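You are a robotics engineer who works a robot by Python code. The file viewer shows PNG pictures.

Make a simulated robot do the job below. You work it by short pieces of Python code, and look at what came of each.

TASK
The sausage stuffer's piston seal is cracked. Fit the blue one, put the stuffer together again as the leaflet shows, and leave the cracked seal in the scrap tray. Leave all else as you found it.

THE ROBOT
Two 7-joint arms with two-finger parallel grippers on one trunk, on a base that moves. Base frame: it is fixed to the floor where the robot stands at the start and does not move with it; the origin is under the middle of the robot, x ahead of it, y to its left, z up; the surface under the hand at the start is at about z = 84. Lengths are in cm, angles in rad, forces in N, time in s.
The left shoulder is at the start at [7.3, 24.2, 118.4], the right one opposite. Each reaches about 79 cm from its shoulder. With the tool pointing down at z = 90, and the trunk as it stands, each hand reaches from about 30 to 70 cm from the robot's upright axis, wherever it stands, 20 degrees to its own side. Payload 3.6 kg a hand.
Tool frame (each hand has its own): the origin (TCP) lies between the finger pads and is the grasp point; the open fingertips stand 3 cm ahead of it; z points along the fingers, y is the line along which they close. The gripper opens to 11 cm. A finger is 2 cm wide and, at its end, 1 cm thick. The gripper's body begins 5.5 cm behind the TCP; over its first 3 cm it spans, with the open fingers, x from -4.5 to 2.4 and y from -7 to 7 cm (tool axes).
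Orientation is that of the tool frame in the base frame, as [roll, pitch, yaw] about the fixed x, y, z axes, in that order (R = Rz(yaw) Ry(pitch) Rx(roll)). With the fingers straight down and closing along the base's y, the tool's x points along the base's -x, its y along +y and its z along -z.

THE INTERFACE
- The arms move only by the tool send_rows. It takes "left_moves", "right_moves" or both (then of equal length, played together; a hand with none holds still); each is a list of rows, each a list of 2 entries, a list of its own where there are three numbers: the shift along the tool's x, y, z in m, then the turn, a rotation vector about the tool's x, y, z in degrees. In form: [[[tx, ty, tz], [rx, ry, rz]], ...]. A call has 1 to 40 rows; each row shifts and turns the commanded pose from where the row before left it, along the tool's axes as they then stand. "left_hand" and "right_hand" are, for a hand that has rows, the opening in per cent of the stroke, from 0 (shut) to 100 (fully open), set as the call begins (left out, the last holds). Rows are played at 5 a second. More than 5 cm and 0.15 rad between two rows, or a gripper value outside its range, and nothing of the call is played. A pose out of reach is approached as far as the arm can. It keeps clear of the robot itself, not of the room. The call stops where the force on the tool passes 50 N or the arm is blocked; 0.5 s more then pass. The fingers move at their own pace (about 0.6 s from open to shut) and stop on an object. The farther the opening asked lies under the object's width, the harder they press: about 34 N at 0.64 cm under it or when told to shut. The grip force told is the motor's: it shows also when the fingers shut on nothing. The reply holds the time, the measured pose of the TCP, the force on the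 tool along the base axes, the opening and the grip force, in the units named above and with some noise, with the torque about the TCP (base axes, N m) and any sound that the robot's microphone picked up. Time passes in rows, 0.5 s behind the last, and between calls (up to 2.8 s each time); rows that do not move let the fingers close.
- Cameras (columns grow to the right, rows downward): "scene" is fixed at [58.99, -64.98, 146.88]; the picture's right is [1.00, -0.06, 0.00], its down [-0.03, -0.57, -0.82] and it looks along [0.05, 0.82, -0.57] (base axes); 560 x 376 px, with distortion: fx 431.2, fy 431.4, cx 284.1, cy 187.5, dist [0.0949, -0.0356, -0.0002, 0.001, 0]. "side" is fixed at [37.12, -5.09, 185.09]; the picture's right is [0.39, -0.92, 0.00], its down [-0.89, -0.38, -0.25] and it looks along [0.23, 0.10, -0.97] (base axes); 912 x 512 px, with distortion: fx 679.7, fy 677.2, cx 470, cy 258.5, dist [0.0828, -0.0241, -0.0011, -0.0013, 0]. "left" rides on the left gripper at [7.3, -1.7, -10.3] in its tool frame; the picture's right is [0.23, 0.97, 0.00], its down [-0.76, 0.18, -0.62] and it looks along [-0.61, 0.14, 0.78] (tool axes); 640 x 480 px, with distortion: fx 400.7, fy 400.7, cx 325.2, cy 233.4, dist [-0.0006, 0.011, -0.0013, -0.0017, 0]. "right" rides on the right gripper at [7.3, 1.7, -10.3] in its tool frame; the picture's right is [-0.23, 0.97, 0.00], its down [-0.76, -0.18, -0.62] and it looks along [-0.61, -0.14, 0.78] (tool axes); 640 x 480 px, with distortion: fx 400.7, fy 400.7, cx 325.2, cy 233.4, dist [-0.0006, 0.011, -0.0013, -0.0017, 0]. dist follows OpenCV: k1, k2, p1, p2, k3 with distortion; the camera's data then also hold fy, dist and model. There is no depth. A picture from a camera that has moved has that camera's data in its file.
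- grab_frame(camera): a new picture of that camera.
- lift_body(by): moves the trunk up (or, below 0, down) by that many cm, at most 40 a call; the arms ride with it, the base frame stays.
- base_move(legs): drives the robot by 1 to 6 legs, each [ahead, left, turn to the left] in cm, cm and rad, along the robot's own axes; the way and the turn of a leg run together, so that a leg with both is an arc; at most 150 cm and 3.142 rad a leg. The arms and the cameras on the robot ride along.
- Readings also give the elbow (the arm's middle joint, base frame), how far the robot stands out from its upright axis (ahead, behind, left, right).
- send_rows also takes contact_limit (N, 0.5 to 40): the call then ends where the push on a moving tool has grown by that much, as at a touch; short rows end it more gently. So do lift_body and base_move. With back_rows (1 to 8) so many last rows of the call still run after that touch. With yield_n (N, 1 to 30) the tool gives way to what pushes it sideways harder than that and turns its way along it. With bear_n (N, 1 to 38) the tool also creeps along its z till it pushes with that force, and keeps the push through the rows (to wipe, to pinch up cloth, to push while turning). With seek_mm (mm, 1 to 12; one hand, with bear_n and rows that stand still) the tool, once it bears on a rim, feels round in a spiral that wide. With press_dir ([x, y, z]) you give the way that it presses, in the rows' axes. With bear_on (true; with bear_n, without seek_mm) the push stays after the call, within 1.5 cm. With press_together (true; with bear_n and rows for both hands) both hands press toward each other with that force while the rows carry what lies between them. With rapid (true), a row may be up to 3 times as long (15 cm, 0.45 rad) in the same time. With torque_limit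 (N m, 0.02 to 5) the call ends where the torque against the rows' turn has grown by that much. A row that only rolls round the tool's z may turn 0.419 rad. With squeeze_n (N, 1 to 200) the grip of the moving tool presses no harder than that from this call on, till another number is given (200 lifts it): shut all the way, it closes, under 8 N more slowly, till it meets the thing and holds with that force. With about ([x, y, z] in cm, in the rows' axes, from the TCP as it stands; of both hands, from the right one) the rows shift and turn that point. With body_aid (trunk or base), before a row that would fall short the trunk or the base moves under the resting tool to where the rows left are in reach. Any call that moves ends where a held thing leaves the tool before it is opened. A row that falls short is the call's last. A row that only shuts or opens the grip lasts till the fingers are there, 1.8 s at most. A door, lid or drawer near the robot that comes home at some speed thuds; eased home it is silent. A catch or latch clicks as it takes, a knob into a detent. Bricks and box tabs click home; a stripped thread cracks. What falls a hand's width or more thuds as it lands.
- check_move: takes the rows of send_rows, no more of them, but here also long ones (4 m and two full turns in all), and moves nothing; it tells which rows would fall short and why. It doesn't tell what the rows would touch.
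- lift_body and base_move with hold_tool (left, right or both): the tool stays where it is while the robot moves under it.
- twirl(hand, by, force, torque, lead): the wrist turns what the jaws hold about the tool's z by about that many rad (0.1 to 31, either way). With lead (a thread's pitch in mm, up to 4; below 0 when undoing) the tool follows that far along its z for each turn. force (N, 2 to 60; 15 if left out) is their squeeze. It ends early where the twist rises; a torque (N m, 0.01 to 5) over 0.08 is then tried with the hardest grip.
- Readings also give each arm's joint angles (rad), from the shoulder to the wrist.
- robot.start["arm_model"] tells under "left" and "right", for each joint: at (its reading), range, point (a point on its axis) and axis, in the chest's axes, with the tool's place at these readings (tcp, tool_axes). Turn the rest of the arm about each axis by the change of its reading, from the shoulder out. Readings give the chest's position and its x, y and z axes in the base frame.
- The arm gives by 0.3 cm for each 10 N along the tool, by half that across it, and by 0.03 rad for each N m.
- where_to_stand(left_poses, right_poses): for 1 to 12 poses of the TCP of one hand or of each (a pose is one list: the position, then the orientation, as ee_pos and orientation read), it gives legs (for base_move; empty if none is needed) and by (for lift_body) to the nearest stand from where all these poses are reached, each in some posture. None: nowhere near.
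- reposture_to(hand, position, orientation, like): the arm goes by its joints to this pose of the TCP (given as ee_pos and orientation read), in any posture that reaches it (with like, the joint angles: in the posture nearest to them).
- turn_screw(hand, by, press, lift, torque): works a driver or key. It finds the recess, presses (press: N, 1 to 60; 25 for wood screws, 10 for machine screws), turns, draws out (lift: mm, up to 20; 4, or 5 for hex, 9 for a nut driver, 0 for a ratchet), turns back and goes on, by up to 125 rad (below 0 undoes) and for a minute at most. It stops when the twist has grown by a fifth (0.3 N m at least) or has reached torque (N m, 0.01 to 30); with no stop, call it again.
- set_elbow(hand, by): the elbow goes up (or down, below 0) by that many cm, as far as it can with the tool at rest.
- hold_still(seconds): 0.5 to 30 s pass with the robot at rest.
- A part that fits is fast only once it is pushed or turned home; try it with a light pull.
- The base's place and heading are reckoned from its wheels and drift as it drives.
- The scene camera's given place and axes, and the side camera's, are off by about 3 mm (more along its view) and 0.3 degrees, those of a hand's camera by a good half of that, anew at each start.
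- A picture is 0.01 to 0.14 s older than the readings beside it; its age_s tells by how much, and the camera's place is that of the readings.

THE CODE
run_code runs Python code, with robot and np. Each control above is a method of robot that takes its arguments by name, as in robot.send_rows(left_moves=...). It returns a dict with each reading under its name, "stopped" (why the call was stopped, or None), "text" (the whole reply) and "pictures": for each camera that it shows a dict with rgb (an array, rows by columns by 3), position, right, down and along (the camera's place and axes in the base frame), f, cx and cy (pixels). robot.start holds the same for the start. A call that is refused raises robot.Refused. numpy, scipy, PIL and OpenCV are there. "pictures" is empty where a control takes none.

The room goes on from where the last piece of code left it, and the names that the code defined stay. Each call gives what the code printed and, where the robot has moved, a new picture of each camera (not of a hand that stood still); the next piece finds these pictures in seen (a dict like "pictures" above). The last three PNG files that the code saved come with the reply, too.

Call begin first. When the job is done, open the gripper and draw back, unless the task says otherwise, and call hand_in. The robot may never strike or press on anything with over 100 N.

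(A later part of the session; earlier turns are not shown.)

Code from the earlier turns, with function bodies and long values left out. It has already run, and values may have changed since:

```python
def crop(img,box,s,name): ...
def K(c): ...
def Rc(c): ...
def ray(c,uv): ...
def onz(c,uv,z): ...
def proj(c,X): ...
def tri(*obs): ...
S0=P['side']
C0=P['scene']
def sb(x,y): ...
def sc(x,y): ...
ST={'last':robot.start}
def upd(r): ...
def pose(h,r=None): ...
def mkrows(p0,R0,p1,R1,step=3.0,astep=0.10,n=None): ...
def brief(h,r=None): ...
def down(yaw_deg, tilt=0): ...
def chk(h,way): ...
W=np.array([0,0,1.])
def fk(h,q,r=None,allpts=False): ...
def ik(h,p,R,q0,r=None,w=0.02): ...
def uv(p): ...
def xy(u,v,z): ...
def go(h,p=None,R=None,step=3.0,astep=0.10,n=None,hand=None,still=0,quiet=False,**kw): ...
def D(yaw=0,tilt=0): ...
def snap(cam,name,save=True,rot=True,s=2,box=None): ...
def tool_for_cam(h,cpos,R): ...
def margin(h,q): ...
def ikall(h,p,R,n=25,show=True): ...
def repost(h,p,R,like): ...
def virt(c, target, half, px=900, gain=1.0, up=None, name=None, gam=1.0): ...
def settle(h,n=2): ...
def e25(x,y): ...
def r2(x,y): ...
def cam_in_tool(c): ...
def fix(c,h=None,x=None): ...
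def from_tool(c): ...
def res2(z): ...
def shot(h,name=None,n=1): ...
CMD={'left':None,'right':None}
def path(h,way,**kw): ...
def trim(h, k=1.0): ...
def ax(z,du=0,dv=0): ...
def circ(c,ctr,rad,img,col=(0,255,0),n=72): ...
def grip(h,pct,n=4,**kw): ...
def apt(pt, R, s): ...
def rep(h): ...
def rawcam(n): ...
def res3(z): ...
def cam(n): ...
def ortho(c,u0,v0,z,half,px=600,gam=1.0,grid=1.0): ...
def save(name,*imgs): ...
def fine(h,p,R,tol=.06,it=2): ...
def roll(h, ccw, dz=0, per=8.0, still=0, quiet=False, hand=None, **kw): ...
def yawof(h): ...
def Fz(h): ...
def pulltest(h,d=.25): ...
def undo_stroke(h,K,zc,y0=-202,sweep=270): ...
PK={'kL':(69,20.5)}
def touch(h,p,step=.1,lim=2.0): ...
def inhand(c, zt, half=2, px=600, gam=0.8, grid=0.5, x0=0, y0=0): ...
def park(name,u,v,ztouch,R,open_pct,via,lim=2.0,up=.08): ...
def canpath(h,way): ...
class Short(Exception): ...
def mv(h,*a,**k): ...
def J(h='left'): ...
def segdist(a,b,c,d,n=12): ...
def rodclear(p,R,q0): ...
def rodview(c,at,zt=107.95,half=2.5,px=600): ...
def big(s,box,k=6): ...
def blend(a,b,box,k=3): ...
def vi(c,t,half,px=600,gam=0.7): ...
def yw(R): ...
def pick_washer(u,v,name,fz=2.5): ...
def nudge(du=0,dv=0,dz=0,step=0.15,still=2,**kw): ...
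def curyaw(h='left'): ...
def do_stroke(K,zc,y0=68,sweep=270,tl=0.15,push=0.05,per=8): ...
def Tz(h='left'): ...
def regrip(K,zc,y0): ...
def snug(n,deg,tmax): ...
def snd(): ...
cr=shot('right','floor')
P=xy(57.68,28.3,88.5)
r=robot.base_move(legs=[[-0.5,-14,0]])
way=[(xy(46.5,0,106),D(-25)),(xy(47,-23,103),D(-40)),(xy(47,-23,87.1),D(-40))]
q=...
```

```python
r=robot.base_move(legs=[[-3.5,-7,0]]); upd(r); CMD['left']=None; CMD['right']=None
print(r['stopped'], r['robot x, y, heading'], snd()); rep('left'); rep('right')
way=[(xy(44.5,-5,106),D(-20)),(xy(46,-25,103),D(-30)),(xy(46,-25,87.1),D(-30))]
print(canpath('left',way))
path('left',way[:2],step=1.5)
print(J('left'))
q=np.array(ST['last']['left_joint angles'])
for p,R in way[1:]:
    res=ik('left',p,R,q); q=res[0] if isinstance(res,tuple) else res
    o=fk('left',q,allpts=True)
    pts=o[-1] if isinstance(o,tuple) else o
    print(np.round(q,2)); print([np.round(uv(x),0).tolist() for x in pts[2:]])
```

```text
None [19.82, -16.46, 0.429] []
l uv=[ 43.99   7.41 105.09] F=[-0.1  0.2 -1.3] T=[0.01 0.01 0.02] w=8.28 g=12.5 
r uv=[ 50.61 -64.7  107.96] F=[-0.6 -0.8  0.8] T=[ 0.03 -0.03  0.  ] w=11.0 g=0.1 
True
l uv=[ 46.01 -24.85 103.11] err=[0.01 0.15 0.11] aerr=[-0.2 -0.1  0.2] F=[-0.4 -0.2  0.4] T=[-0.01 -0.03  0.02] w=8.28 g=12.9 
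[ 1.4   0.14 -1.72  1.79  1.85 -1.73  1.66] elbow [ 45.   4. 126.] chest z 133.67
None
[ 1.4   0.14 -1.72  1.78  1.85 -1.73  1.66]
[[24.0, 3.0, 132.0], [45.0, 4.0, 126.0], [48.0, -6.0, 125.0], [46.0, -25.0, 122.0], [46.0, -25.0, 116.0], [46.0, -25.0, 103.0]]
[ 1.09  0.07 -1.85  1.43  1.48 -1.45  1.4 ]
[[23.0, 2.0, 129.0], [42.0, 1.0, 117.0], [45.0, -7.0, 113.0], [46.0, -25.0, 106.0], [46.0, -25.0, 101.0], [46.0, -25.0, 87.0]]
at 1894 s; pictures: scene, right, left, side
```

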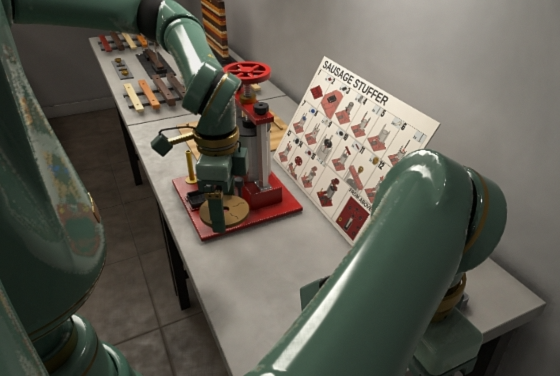

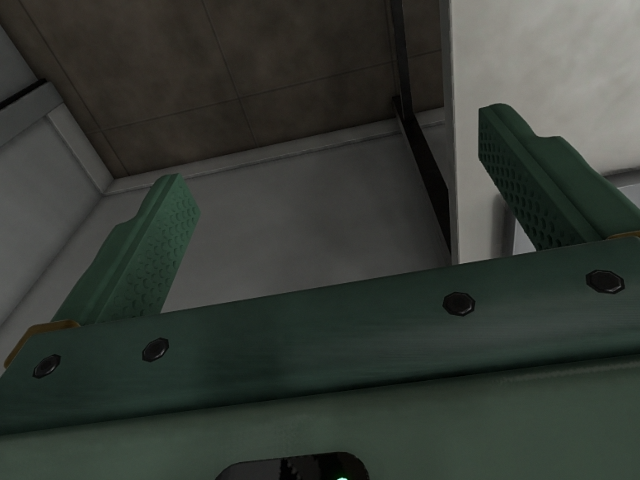

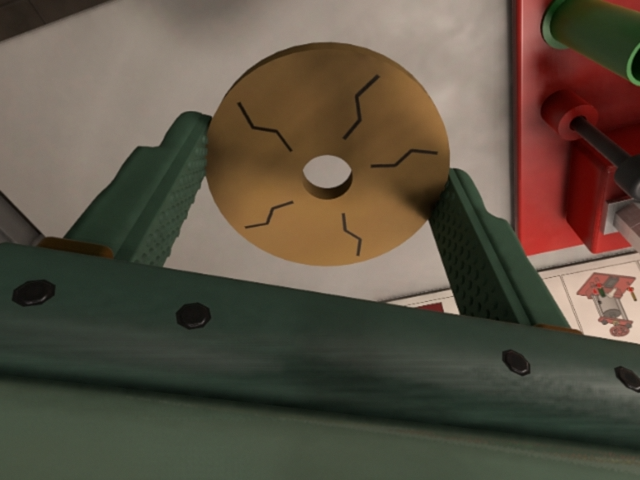

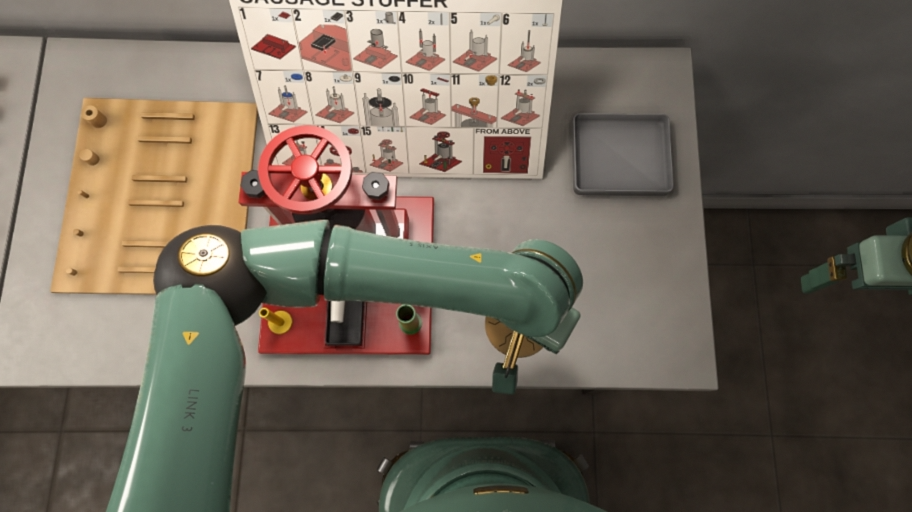

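```python
R=D(-30)
mv('left',xy(46,-25,95),R,step=1.0)
print(J('left'))
mv('left',xy(46,-25,88),R,step=0.8,contact_limit=5)
touch('left',xy(46,-25,86.6),step=0.1,lim=2.0)
nudge(0,0,0.05,still=1)
PK['old']=uv(pose('left')[0]).copy()
grip('left',92,5)
mv('left',xy(46,-25,94),R,step=0.8)
c=shot('left','old5')
save('a',ortho(c,46,-25,84.8,6,600,0.8,1))
way=[(xy(46,-25,104),R),(xy(44.5,-5,107),D(-20)),(xy(45,12,107),D(0))]
print(canpath('left',way))
path('left',way,step=2)
print(J('left'))
```

```text
l uv=[ 46.08 -25.02  95.06] err=[ 0.08 -0.02  0.06] aerr=[-0.1 -0.   0.2] F=[ 1.2  0.1 -1.1] T=[ 0.    0.   -0.01] w=8.28 g=12.9 
[ 1.23  0.12 -1.78  1.65  1.65 -1.62  1.56] elbow [ 44.   3. 121.] chest z 133.67
None
l uv=[ 46.04 -24.95  88.05] err=[0.04 0.05 0.05] aerr=[-0.1 -0.   0.2] F=[ 0.2 -0.6 -0.3] T=[-0.01  0.02  0.02] w=8.28 g=13.3 
l uv=[ 46.09 -25.01  87.1 ] err=[ 0.09 -0.01  0.  ] aerr=[-0.1 -0.   0.2] F=[-0.1 -0.3 -0.8] T=[-0.01 -0.02  0.05] w=8.28 g=12.9 TOUCH 
l uv=[ 46.1 -25.   87.1] err=[ 0.1   0.   -0.05] aerr=[-0.1 -0.   0.2] F=[ 0.4  0.  -0.7] T=[ 0.01  0.08 -0.01] w=8.28 g=13.2 
l uv=[ 46.07 -25.01  87.13] err=[ 0.07 -0.01 -0.02] aerr=[-0.1 -0.   0.2] F=[-0.6  0.6 -0.1] T=[-0.04 -0.04 -0.03] w=10.06 g=0.1 
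l uv=[ 46.11 -25.09  93.93] err=[ 0.11 -0.09 -0.07] aerr=[-0.1 -0.   0.2] F=[-0.1  0.2 -0.1] T=[ 0.03 -0.03 -0.04] w=10.06 g=0.1 
True
l uv=[ 44.97  11.93 106.9 ] err=[-0.03 -0.07 -0.1 ] aerr=[-0.3  0.3 -0.1] F=[ 0.6 -0.  -0.8] T=[-0.02 -0.01 -0.01] w=10.06 g=0.0 
[ 1.46  1.34 -1.67  2.19  1.89 -1.66  1.34] elbow [ 24.  31. 131.] chest z 133.69
None
at 1914 s; pictures: scene, left, side, a.png
```

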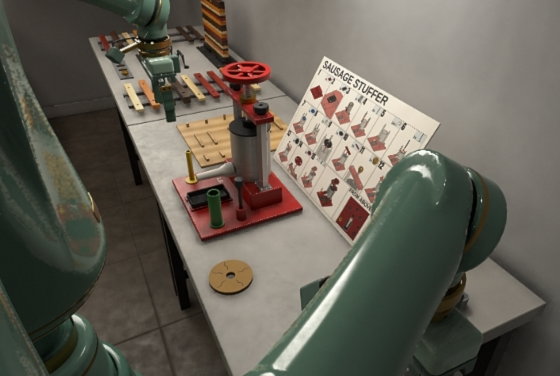

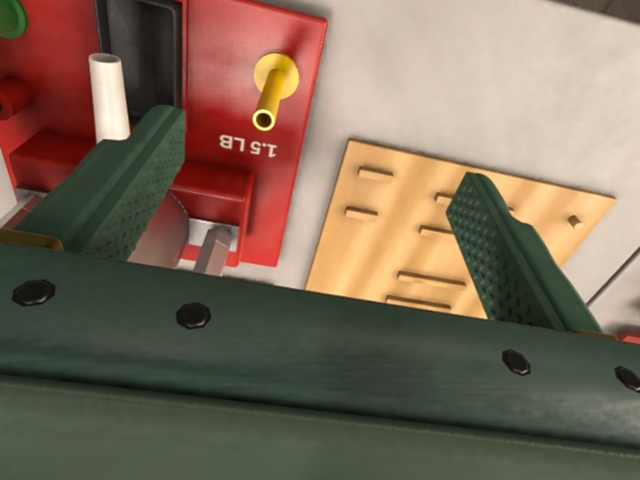

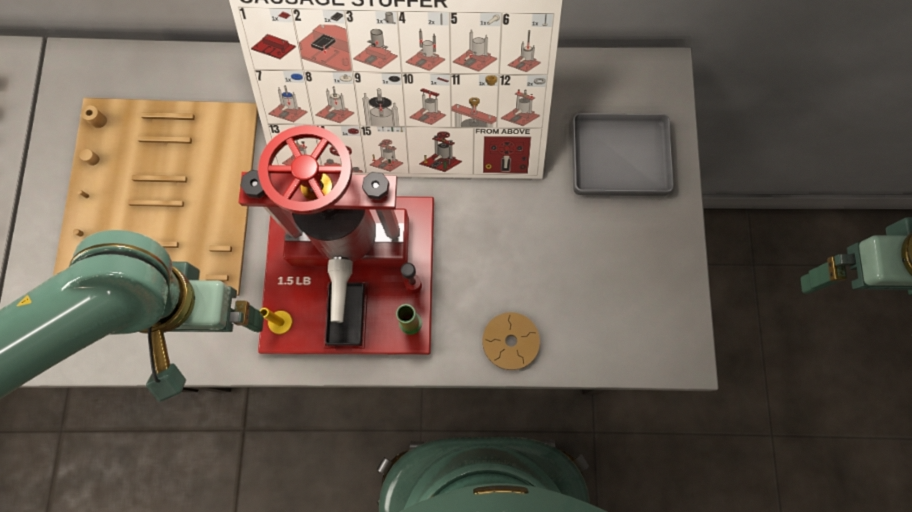

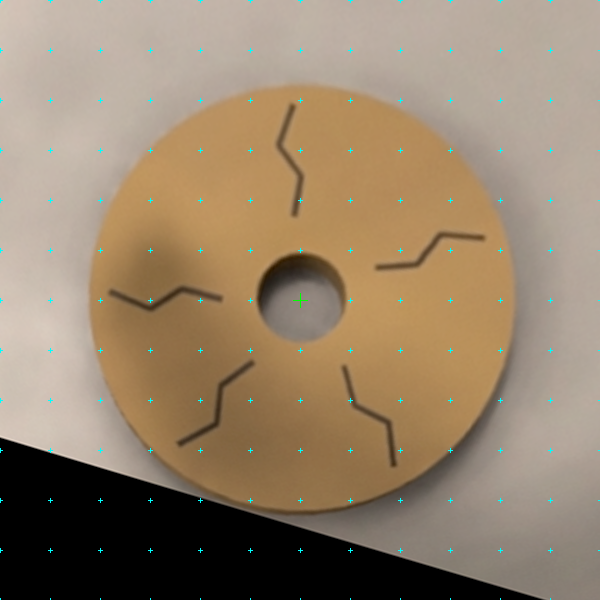

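```python
path('left',[(xy(47,14,119),D(0))],step=2)
print(J('left'))
way=[(xy(48,-45,104),D(0)),(xy(46.04,-25.04,94),D(0))]
print(canpath('right',way))
path('right',way,hand=92)
fine('right',xy(46.04,-25.04,92),D(0))
print(J('right'))
c=shot('right','old6')
save('a',ortho(c,46.04,-25.04,84.8,6,600,0.8,1))
print(canpath('right',[(xy(50,-30,98),D(0)),(xy(74.8,-42.6,98),D(0)),(xy(74.8,-42.6,87.2),D(0))]))
```

```text
l uv=[ 47.22  13.95 118.71] err=[ 0.22 -0.05 -0.29] aerr=[-0.3  0.2 -0.1] F=[-0.6 -0.3 -0.1] T=[0.   0.01 0.01] w=10.06 g=0.1 
[ 1.72  1.34 -1.54  2.1   2.35 -2.05  1.43] elbow [ 24.  31. 134.] chest z 133.69
None
True
r uv=[ 46.03 -25.16  93.86] err=[-0.01 -0.12 -0.14] aerr=[-0.2  0.1 -0.1] F=[ 0.6 -0.5 -0.1] T=[-0.01  0.02  0.  ] w=10.08 g=0.0 
r uv=[ 46.01 -25.03  91.84] err=[-0.03  0.01 -0.16] aerr=[ 0.3 -0.2  0.4] F=[-0.5 -0.1  0.4] T=[-0.01 -0.02 -0.01] w=10.08 g=0.1 
[ 0.65  0.26 -1.18  1.74  1.39 -2.13  1.97] elbow [ 35. -52. 109.] chest z 133.63
None
right hand would fall short: row 2, 3 (row 2: the arm is stretched; short by 0.8 cm and 0.0 rad; the last pose is in reach with the trunk moved by -20.0 cm; with body_aid the robot looks for a place from which the rows are in reach)
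False
at 1924 s; pictures: scene, right, left, side, a.png
```

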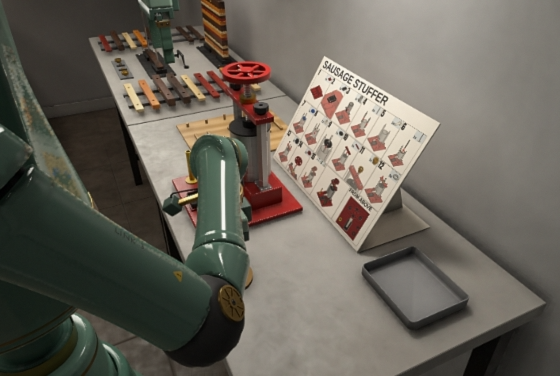

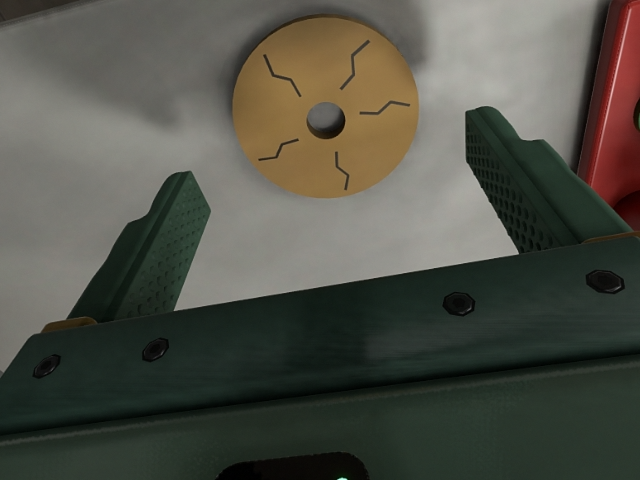

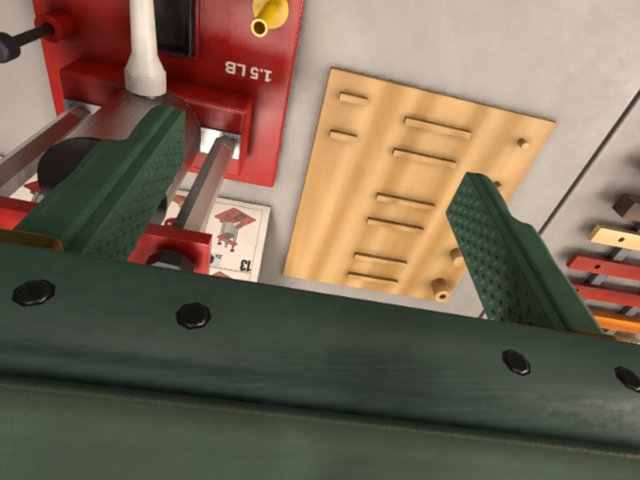

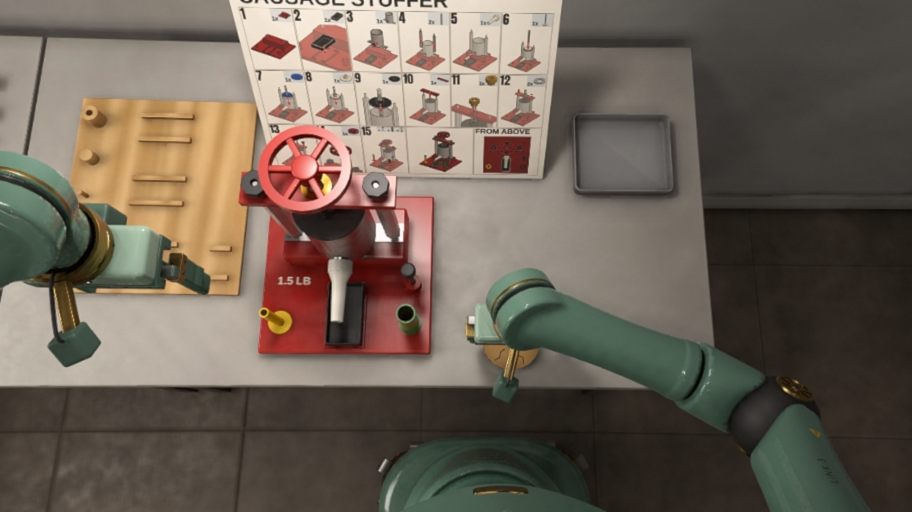

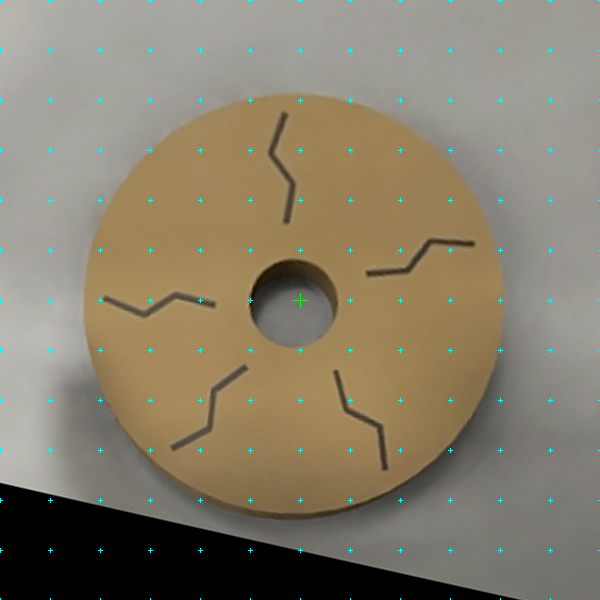

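```python
P=xy(46.0,-24.95,87.1)
mv('right',P+W*0.8,D(0),step=0.5,contact_limit=4)
touch('right',P-W*0.4,step=0.1,lim=2.0)
p=uv(CMD['right'][0])
mv('right',xy(p[0],p[1],p[2]+0.12),D(0),step=0.1,still=1)
grip('right',0,6,squeeze_n=14)
mv('right',xy(p[0],p[1],91),D(0),step=0.6)
c=shot('right','old7')
path('right',[(xy(50,-30,98),D(0)),(xy(60,-42.6,106),D(0))],step=1.5)
print(J('right'))
def pl(p,R): return list(map(float,p))+R.as_euler('xyz').tolist()
w=robot.where_to_stand(right_poses=[pl(xy(75.2,-42.6,87.0),D(0)),pl(xy(75.2,-42.6,95),D(0))])
print(w.get('text') if isinstance(w,dict) else w)
```

```text
r uv=[ 46.24 -24.71  87.74] err=[ 0.24  0.24 -0.16] aerr=[ 0.3 -0.2  0.3] F=[ 0.8  0.3 -0.9] T=[-0.01  0.03  0.02] w=10.08 g=0.1 
r uv=[ 46.14 -24.82  87.  ] err=[0.14 0.13 0.  ] aerr=[ 0.1 -0.2  0.3] F=[-0.6  0.5  0.5] T=[-0.06  0.03 -0.02] w=10.08 g=0.1 TOUCH 
r uv=[ 46.28 -24.66  87.11] err=[ 0.28  0.29 -0.01] aerr=[ 0.3 -0.2  0.3] F=[-0.9  0.7 -0.1] T=[0.01 0.01 0.  ] w=10.08 g=0.0 
r uv=[ 46.2  -24.78  87.16] err=[0.2  0.17 0.04] aerr=[0.2 0.  0.3] F=[-0.1 -0.1  1. ] T=[ 0.06 -0.06 -0.01] w=8.24 g=12.5 
r uv=[ 46.21 -24.83  91.08] err=[0.21 0.12 0.08] aerr=[ 0.1 -0.2  0.5] F=[-0.1 -0.5  0. ] T=[-0.   -0.01  0.02] w=8.24 g=12.8 
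r uv=[ 60.23 -42.28 106.09] err=[0.23 0.32 0.09] aerr=[0.1 0.1 0.4] F=[-0.6  0.2 -1.6] T=[ 0.01 -0.01 -0.01] w=8.24 g=12.8 
[ 0.98  0.59 -0.91  1.66  1.92 -2.34  1.71] elbow [ 40. -62. 119.] chest z 133.63
None
legs: [[7.5, 0.0, 0.0]]
by: -20.0
at 1939 s; pictures: scene, right, side
```

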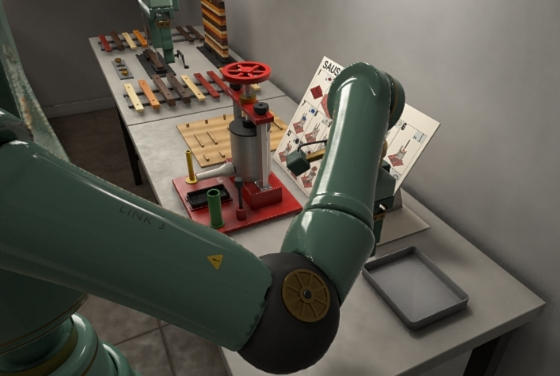

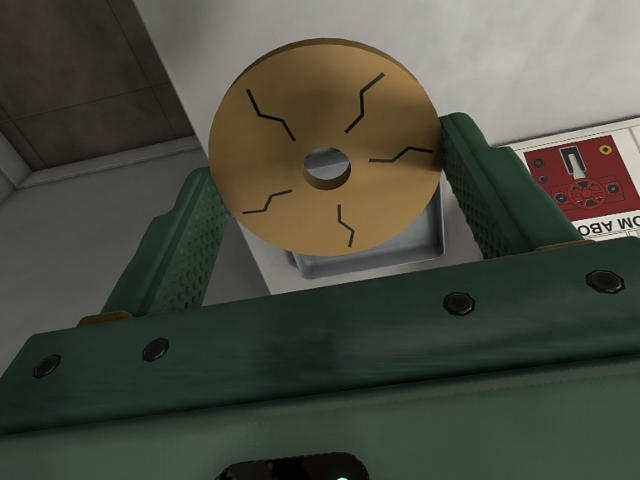

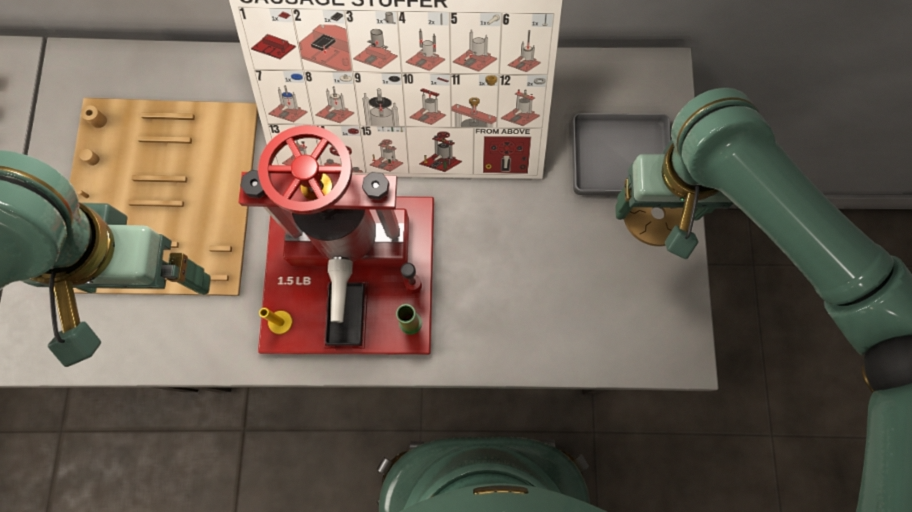

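```python
path('left',[(xy(46.5,17,119),D(0))],step=1.5)
print(J('left'))
r=robot.base_move(legs=[[4.5,0,0]]); upd(r); CMD['left']=None; CMD['right']=None
print(r['stopped'], r['robot x, y, heading'], snd())
r=robot.lift_body(by=-11); upd(r); CMD['left']=None; CMD['right']=None
print(r['stopped'], snd()); rep('left'); rep('right'); print(J('right'))
way=[(xy(75.2,-42.6,95),D(0)),(xy(75.2,-42.6,87.0),D(0))]
print(canpath('right',way))
c=shot('right','tray1')
save('a',ortho(c,75,-42.6,86,11,880,0.7,1))
```

```text
l uv=[ 46.56  16.95 118.73] err=[ 0.06 -0.05 -0.27] aerr=[-0.3  0.3 -0. ] F=[-0.4 -0.1 -0.3] T=[ 0.05  0.03 -0.04] w=10.06 g=0.1 
[ 1.71  1.42 -1.53  2.08  2.35 -2.07  1.34] elbow [ 22.  32. 134.] chest z 133.63
None
None [24.19, -14.75, 0.429] []
None []
l uv=[ 50.83  17.27 107.67] F=[-0.2 -0.  -0.1] T=[-0.01  0.03 -0.02] w=10.06 g=0.1 
r uv=[ 64.68 -42.03  95.18] F=[ 0.4 -0.5 -0.4] T=[-0.01  0.01  0.  ] w=8.24 g=12.8 
[ 1.35  0.75 -1.38  1.77  1.94 -1.91  1.64] elbow [ 47. -65. 115.] chest z 122.82
None
True
at 1943 s; pictures: scene, right, left, side, a.png
```

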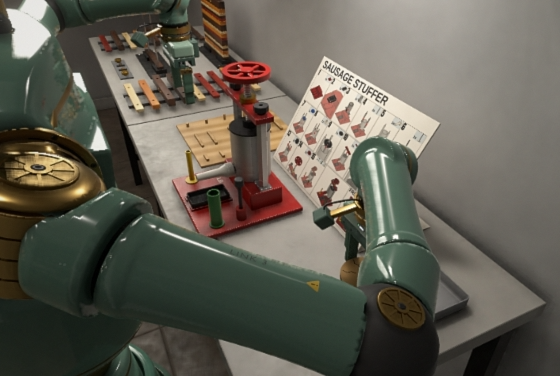

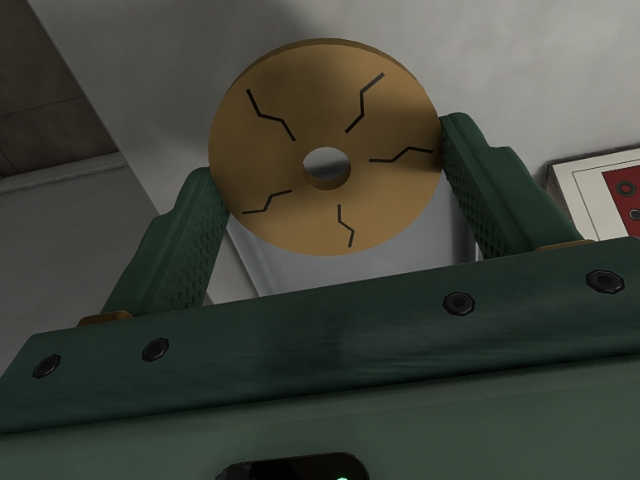

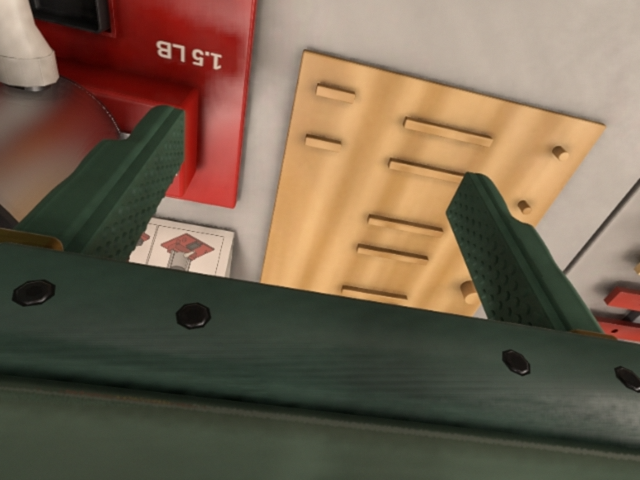

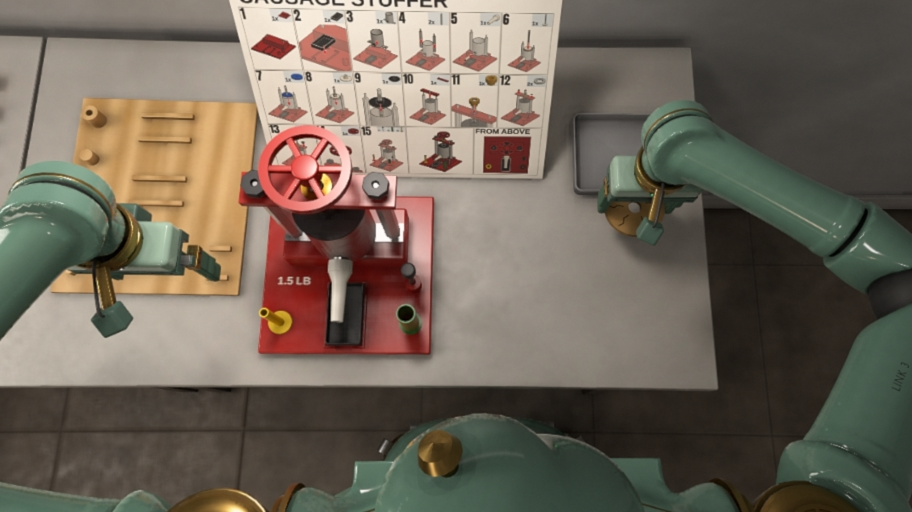

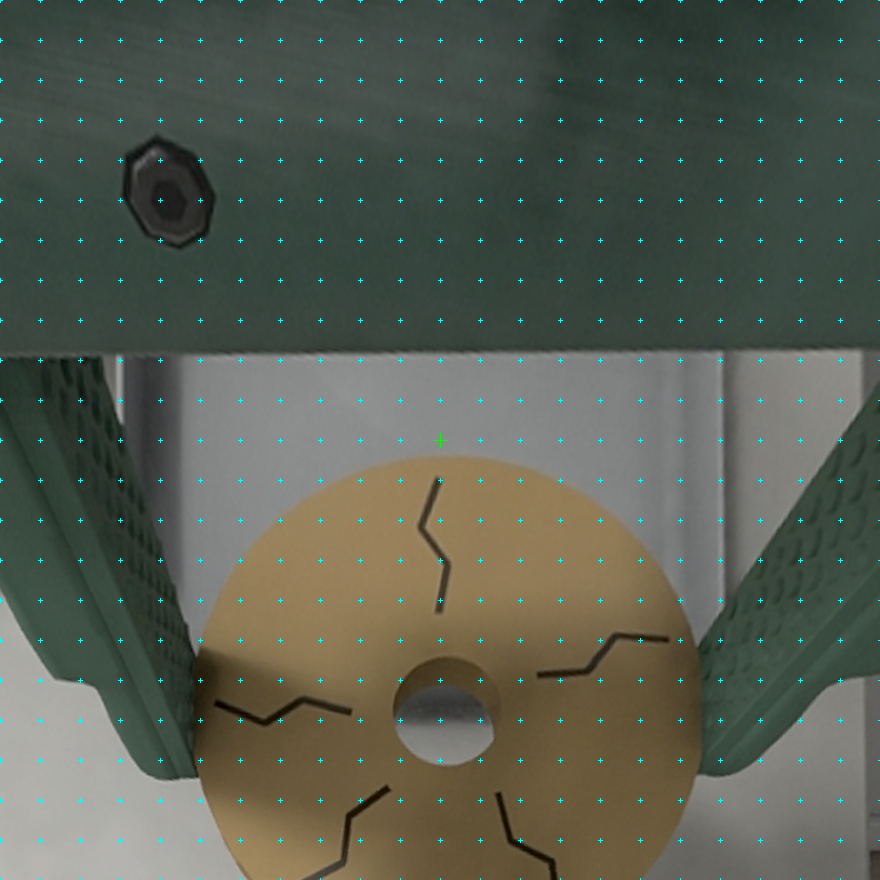

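```python
mv('right',xy(75.1,-42.1,94),D(0),step=1.2)
fine('right',xy(75.1,-42.1,91),D(0))
c=shot('right','tray2')
save('a',ortho(c,75,-42.1,86,10,800,0.7,1))
mv('right',xy(75.1,-42.1,88.2),D(0),step=0.3,contact_limit=3)
touch('right',xy(75.1,-42.1,86.8),step=0.1,lim=2.0)
```

```text
r uv=[ 75.   -42.09  94.17] err=[-0.1   0.01  0.17] aerr=[-0.3 -0.3 -0.1] F=[ 0.2  0.1 -2. ] T=[0.01 0.02 0.  ] w=8.24 g=12.9 
r uv=[ 75.05 -42.    90.99] err=[-0.05  0.1  -0.01] aerr=[ 0.   0.2 -0. ] F=[ 0.4  0.  -0.9] T=[-0.07 -0.01  0.02] w=8.24 g=12.7 
r uv=[ 75.09 -41.93  88.11] err=[-0.01  0.17 -0.09] aerr=[ 0.3 -0.3  0.2] F=[ 0.  -0.8  0.8] T=[-0.03  0.01  0.  ] w=8.24 g=12.8 
r uv=[ 75.15 -42.05  87.6 ] err=[0.05 0.05 0.  ] aerr=[ 0.3 -0.3  0.2] F=[ 0.6  0.1 -0.6] T=[0.01 0.01 0.02] w=8.23 g=12.5 TOUCH
at 1954 s; pictures: scene, right, side, a.png
```

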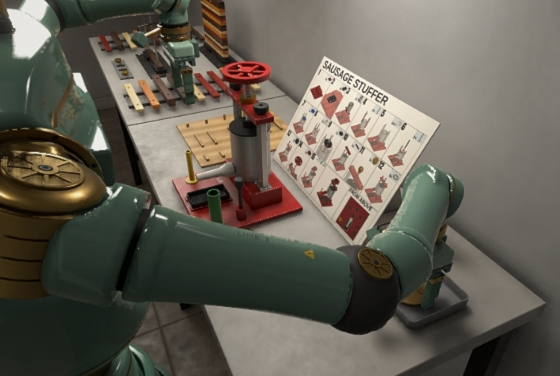

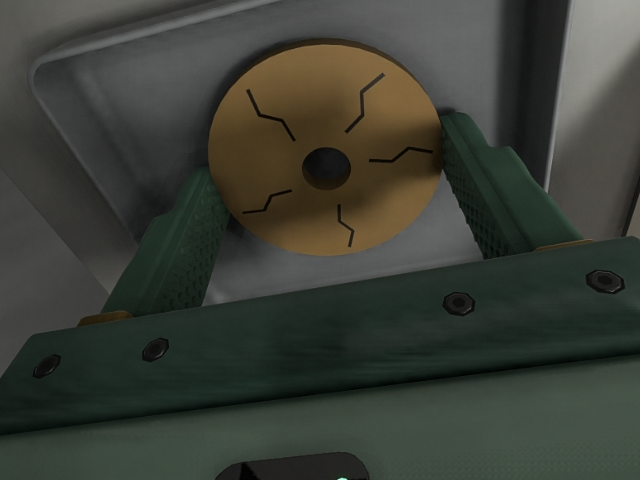

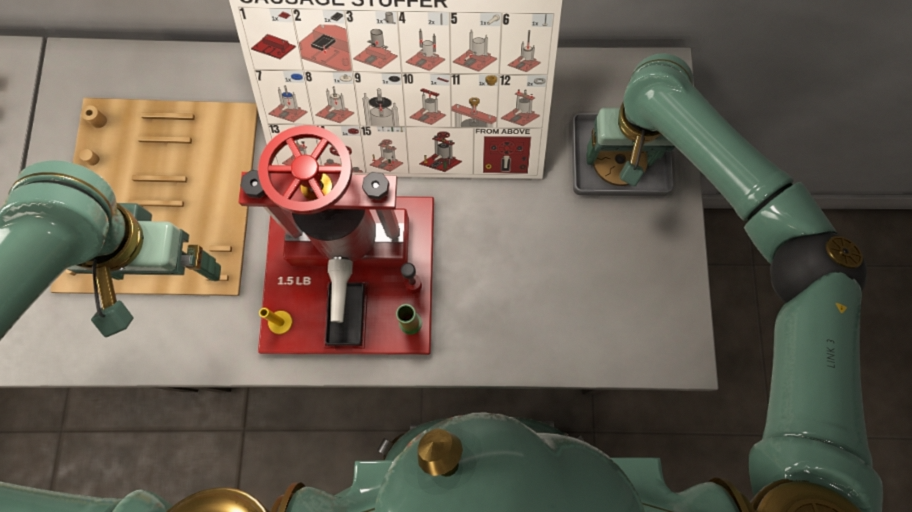

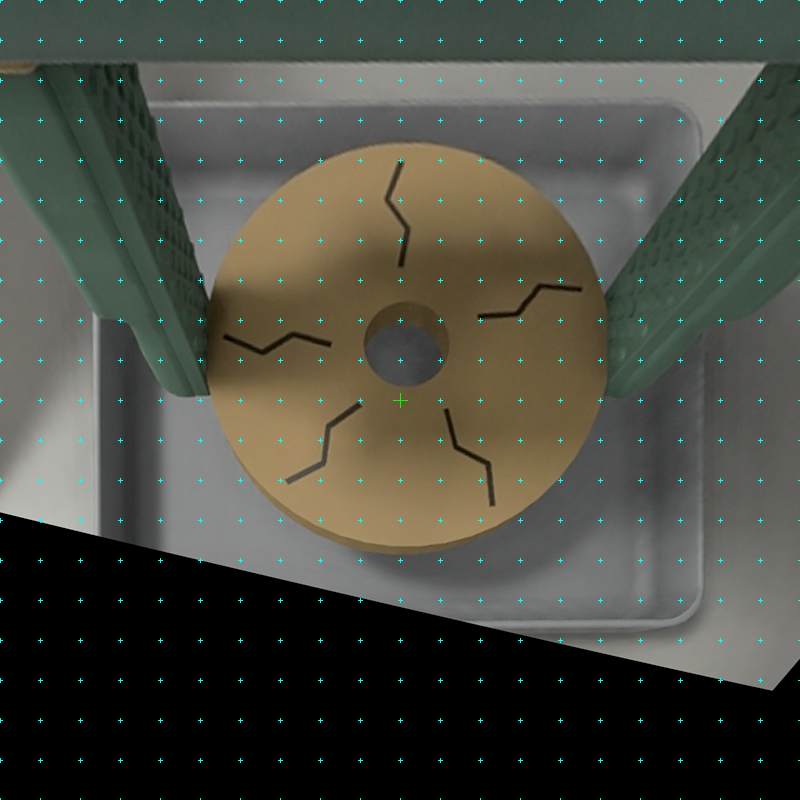

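```python
p=uv(CMD['right'][0])
mv('right',xy(p[0],p[1],p[2]+0.04),D(0),step=0.1,still=1)
grip('right',85,5)
mv('right',xy(p[0],p[1],96),D(0),step=0.7)
c=shot('right','tray3')
save('a',ortho(c,75.5,-42.1,85.4,10,700,0.7,1))
path('right',[(xy(60,-43,102),D(0))],hand=100,step=2)
r=robot.lift_body(by=11); upd(r); CMD['left']=None; CMD['right']=None
print(r['stopped'], snd())
r=robot.base_move(legs=[[-14,0,0]]); upd(r); CMD['left']=None; CMD['right']=None
print(r['stopped'], r['robot x, y, heading'], snd())
grip('left',100,3)
rep('left'); rep('right')
s=robot.grab_frame(camera='side'); sp=s['pictures']['side']
s2=robot.grab_frame(camera='scene'); sc=s2['pictures']['scene']
save('b',np.vstack([S0['rgb'],sp['rgb']]))
box=(160,50,320,250)
save('c',big(C0,box,5),big(sc,box,5))
```

```text
r uv=[ 75.13 -41.99  87.64] err=[0.03 0.11 0.  ] aerr=[ 0.3 -0.5  0.5] F=[-1.  -0.6  0.4] T=[ 0.   -0.02  0.01] w=8.23 g=12.4 
r uv=[ 75.18 -41.98  87.69] err=[0.08 0.12 0.05] aerr=[ 0.3 -0.3  0.2] F=[0.4 0.4 0.2] T=[-0.03  0.03  0.  ] w=9.33 g=0.1 
r uv=[ 75.08 -42.11  96.14] err=[-0.02 -0.01  0.14] aerr=[ 0.3 -0.3  0.2] F=[-0.9  0.5 -0.7] T=[ 0.01  0.01 -0.04] w=9.33 g=0.1 
r uv=[ 59.89 -42.98 102.14] err=[-0.11  0.02  0.14] aerr=[ 0.3 -0.5  0.2] F=[1.2 0.2 0. ] T=[ 0.02 -0.04  0.04] w=11.01 g=0.1 
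None []
None [11.77, -20.49, 0.425] []
l uv=[ 37.35  16.83 118.62] err=[-0.08 -0.07  0.04] aerr=[0. 0. 0.] F=[ 0.   0.3 -0.8] T=[ 0.01 -0.01 -0.03] w=10.97 g=0.1 
l uv=[ 37.35  16.83 118.62] err=[-0.08 -0.07  0.04] aerr=[0. 0. 0.] F=[ 0.   0.3 -0.8] T=[ 0.01 -0.01 -0.03] w=10.97 g=0.1 
r uv=[ 46.11 -43.46 113.01] F=[ 0.8 -1.   0.2] T=[ 0.    0.03 -0.04] w=11.01 g=0.0
at 1966 s; pictures: scene, right, left, side, a.png, b.png, c.png
```

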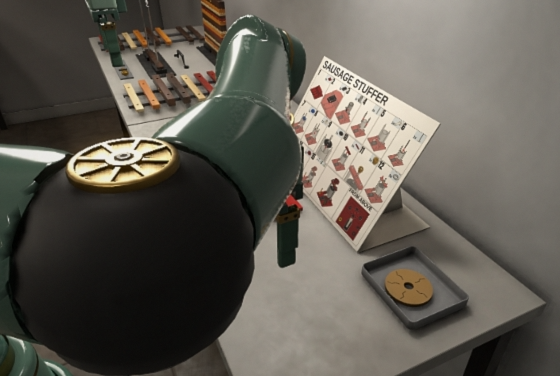

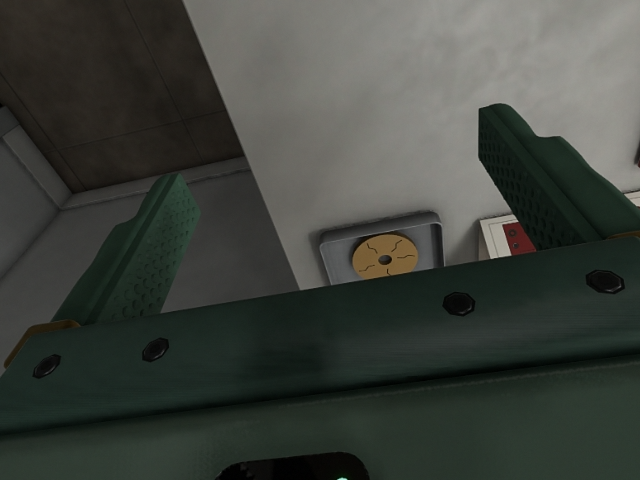

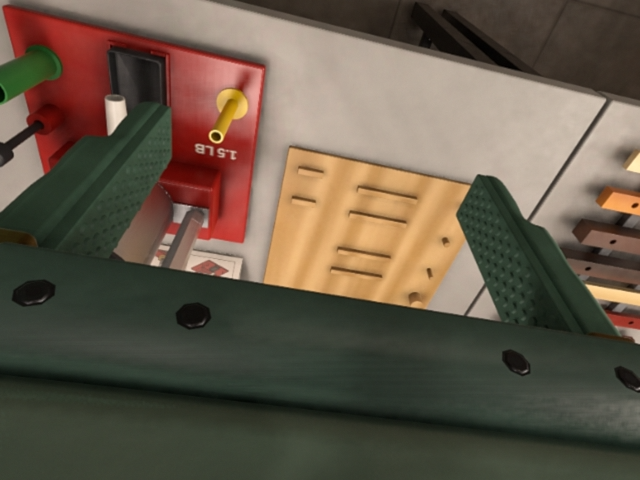

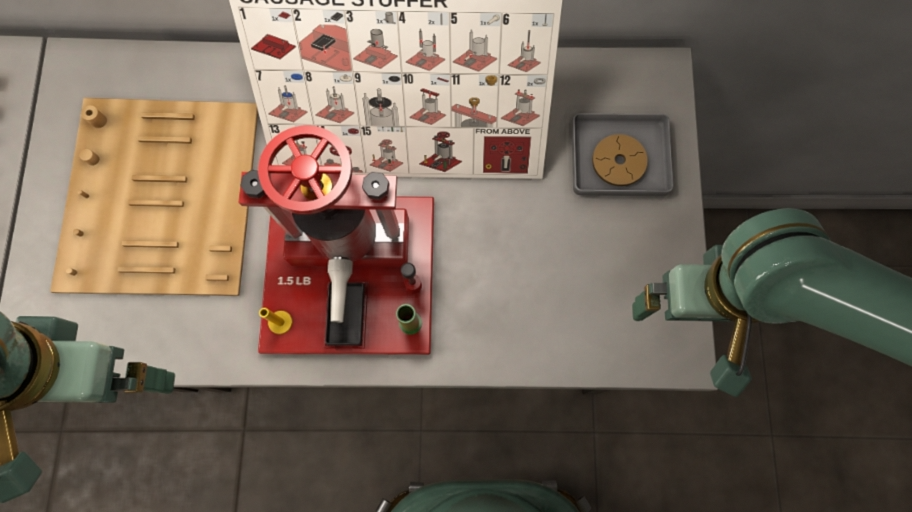

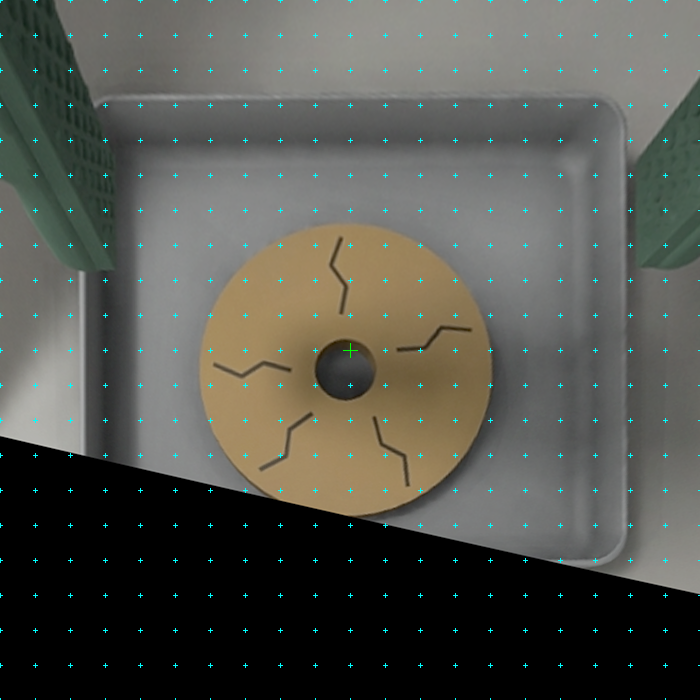

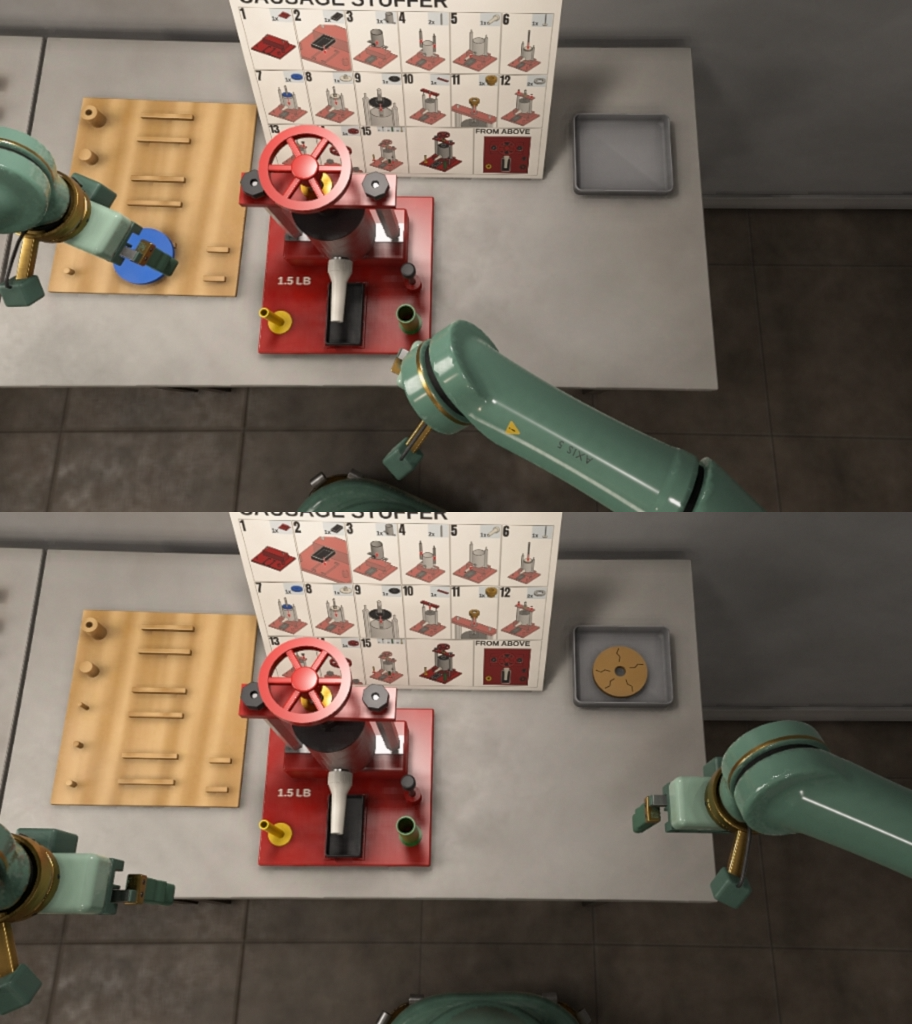

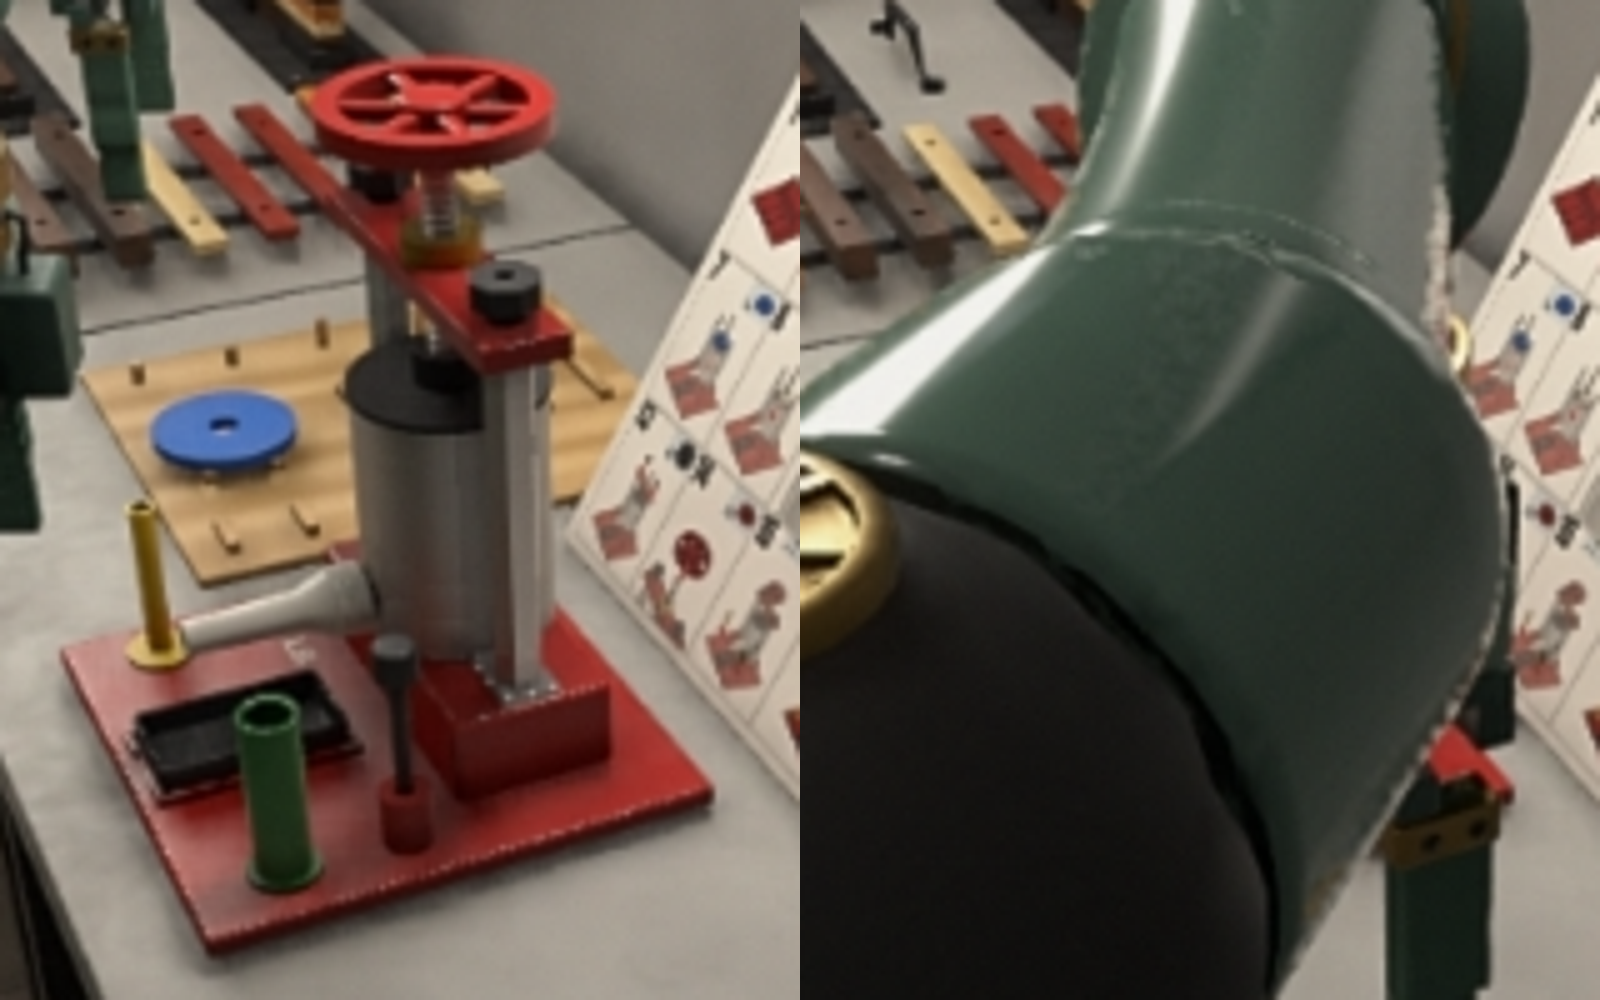

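```python
way=[(xy(46,-36,110),D(25,25)),(xy(44,-26,106),D(55,55))]
print(canpath('right',way))
path('right',way,step=2)
cr=shot('right','final')
save('a',vi(cr,xy(60.66,-0.6,107),11,900,0.7))
path('right',[(xy(45,-36,110),D(25,25)),(xy(44,-40,112),D(0,10))],step=2)
rep('left'); rep('right')
```

```text
True
r uv=[ 44.04 -26.06 106.16] err=[ 0.04 -0.06  0.16] aerr=[-0.3 -0.1  0. ] F=[-0.6  0.  -0.5] T=[ 0.02  0.06 -0.01] w=11.01 g=0.0 
r uv=[ 43.99 -39.97 112.12] err=[-0.01  0.03  0.12] aerr=[-0.3  0.2 -0. ] F=[-0.4 -0.9 -0.1] T=[ 0.01 -0.03 -0.04] w=11.01 g=0.0 
l uv=[ 37.34  16.84 118.62] err=[-0.09 -0.07  0.04] aerr=[0. 0. 0.] F=[-0.1 -0.2 -1.1] T=[-0.01  0.04  0.  ] w=10.97 g=0.0 
r uv=[ 43.99 -39.97 112.12] err=[-0.01  0.03  0.12] aerr=[-0.3  0.2 -0. ] F=[-0.4 -0.9 -0.1] T=[ 0.01 -0.03 -0.04] w=11.01 g=0.0
at 1974 s; pictures: scene, right, side, a.png
```

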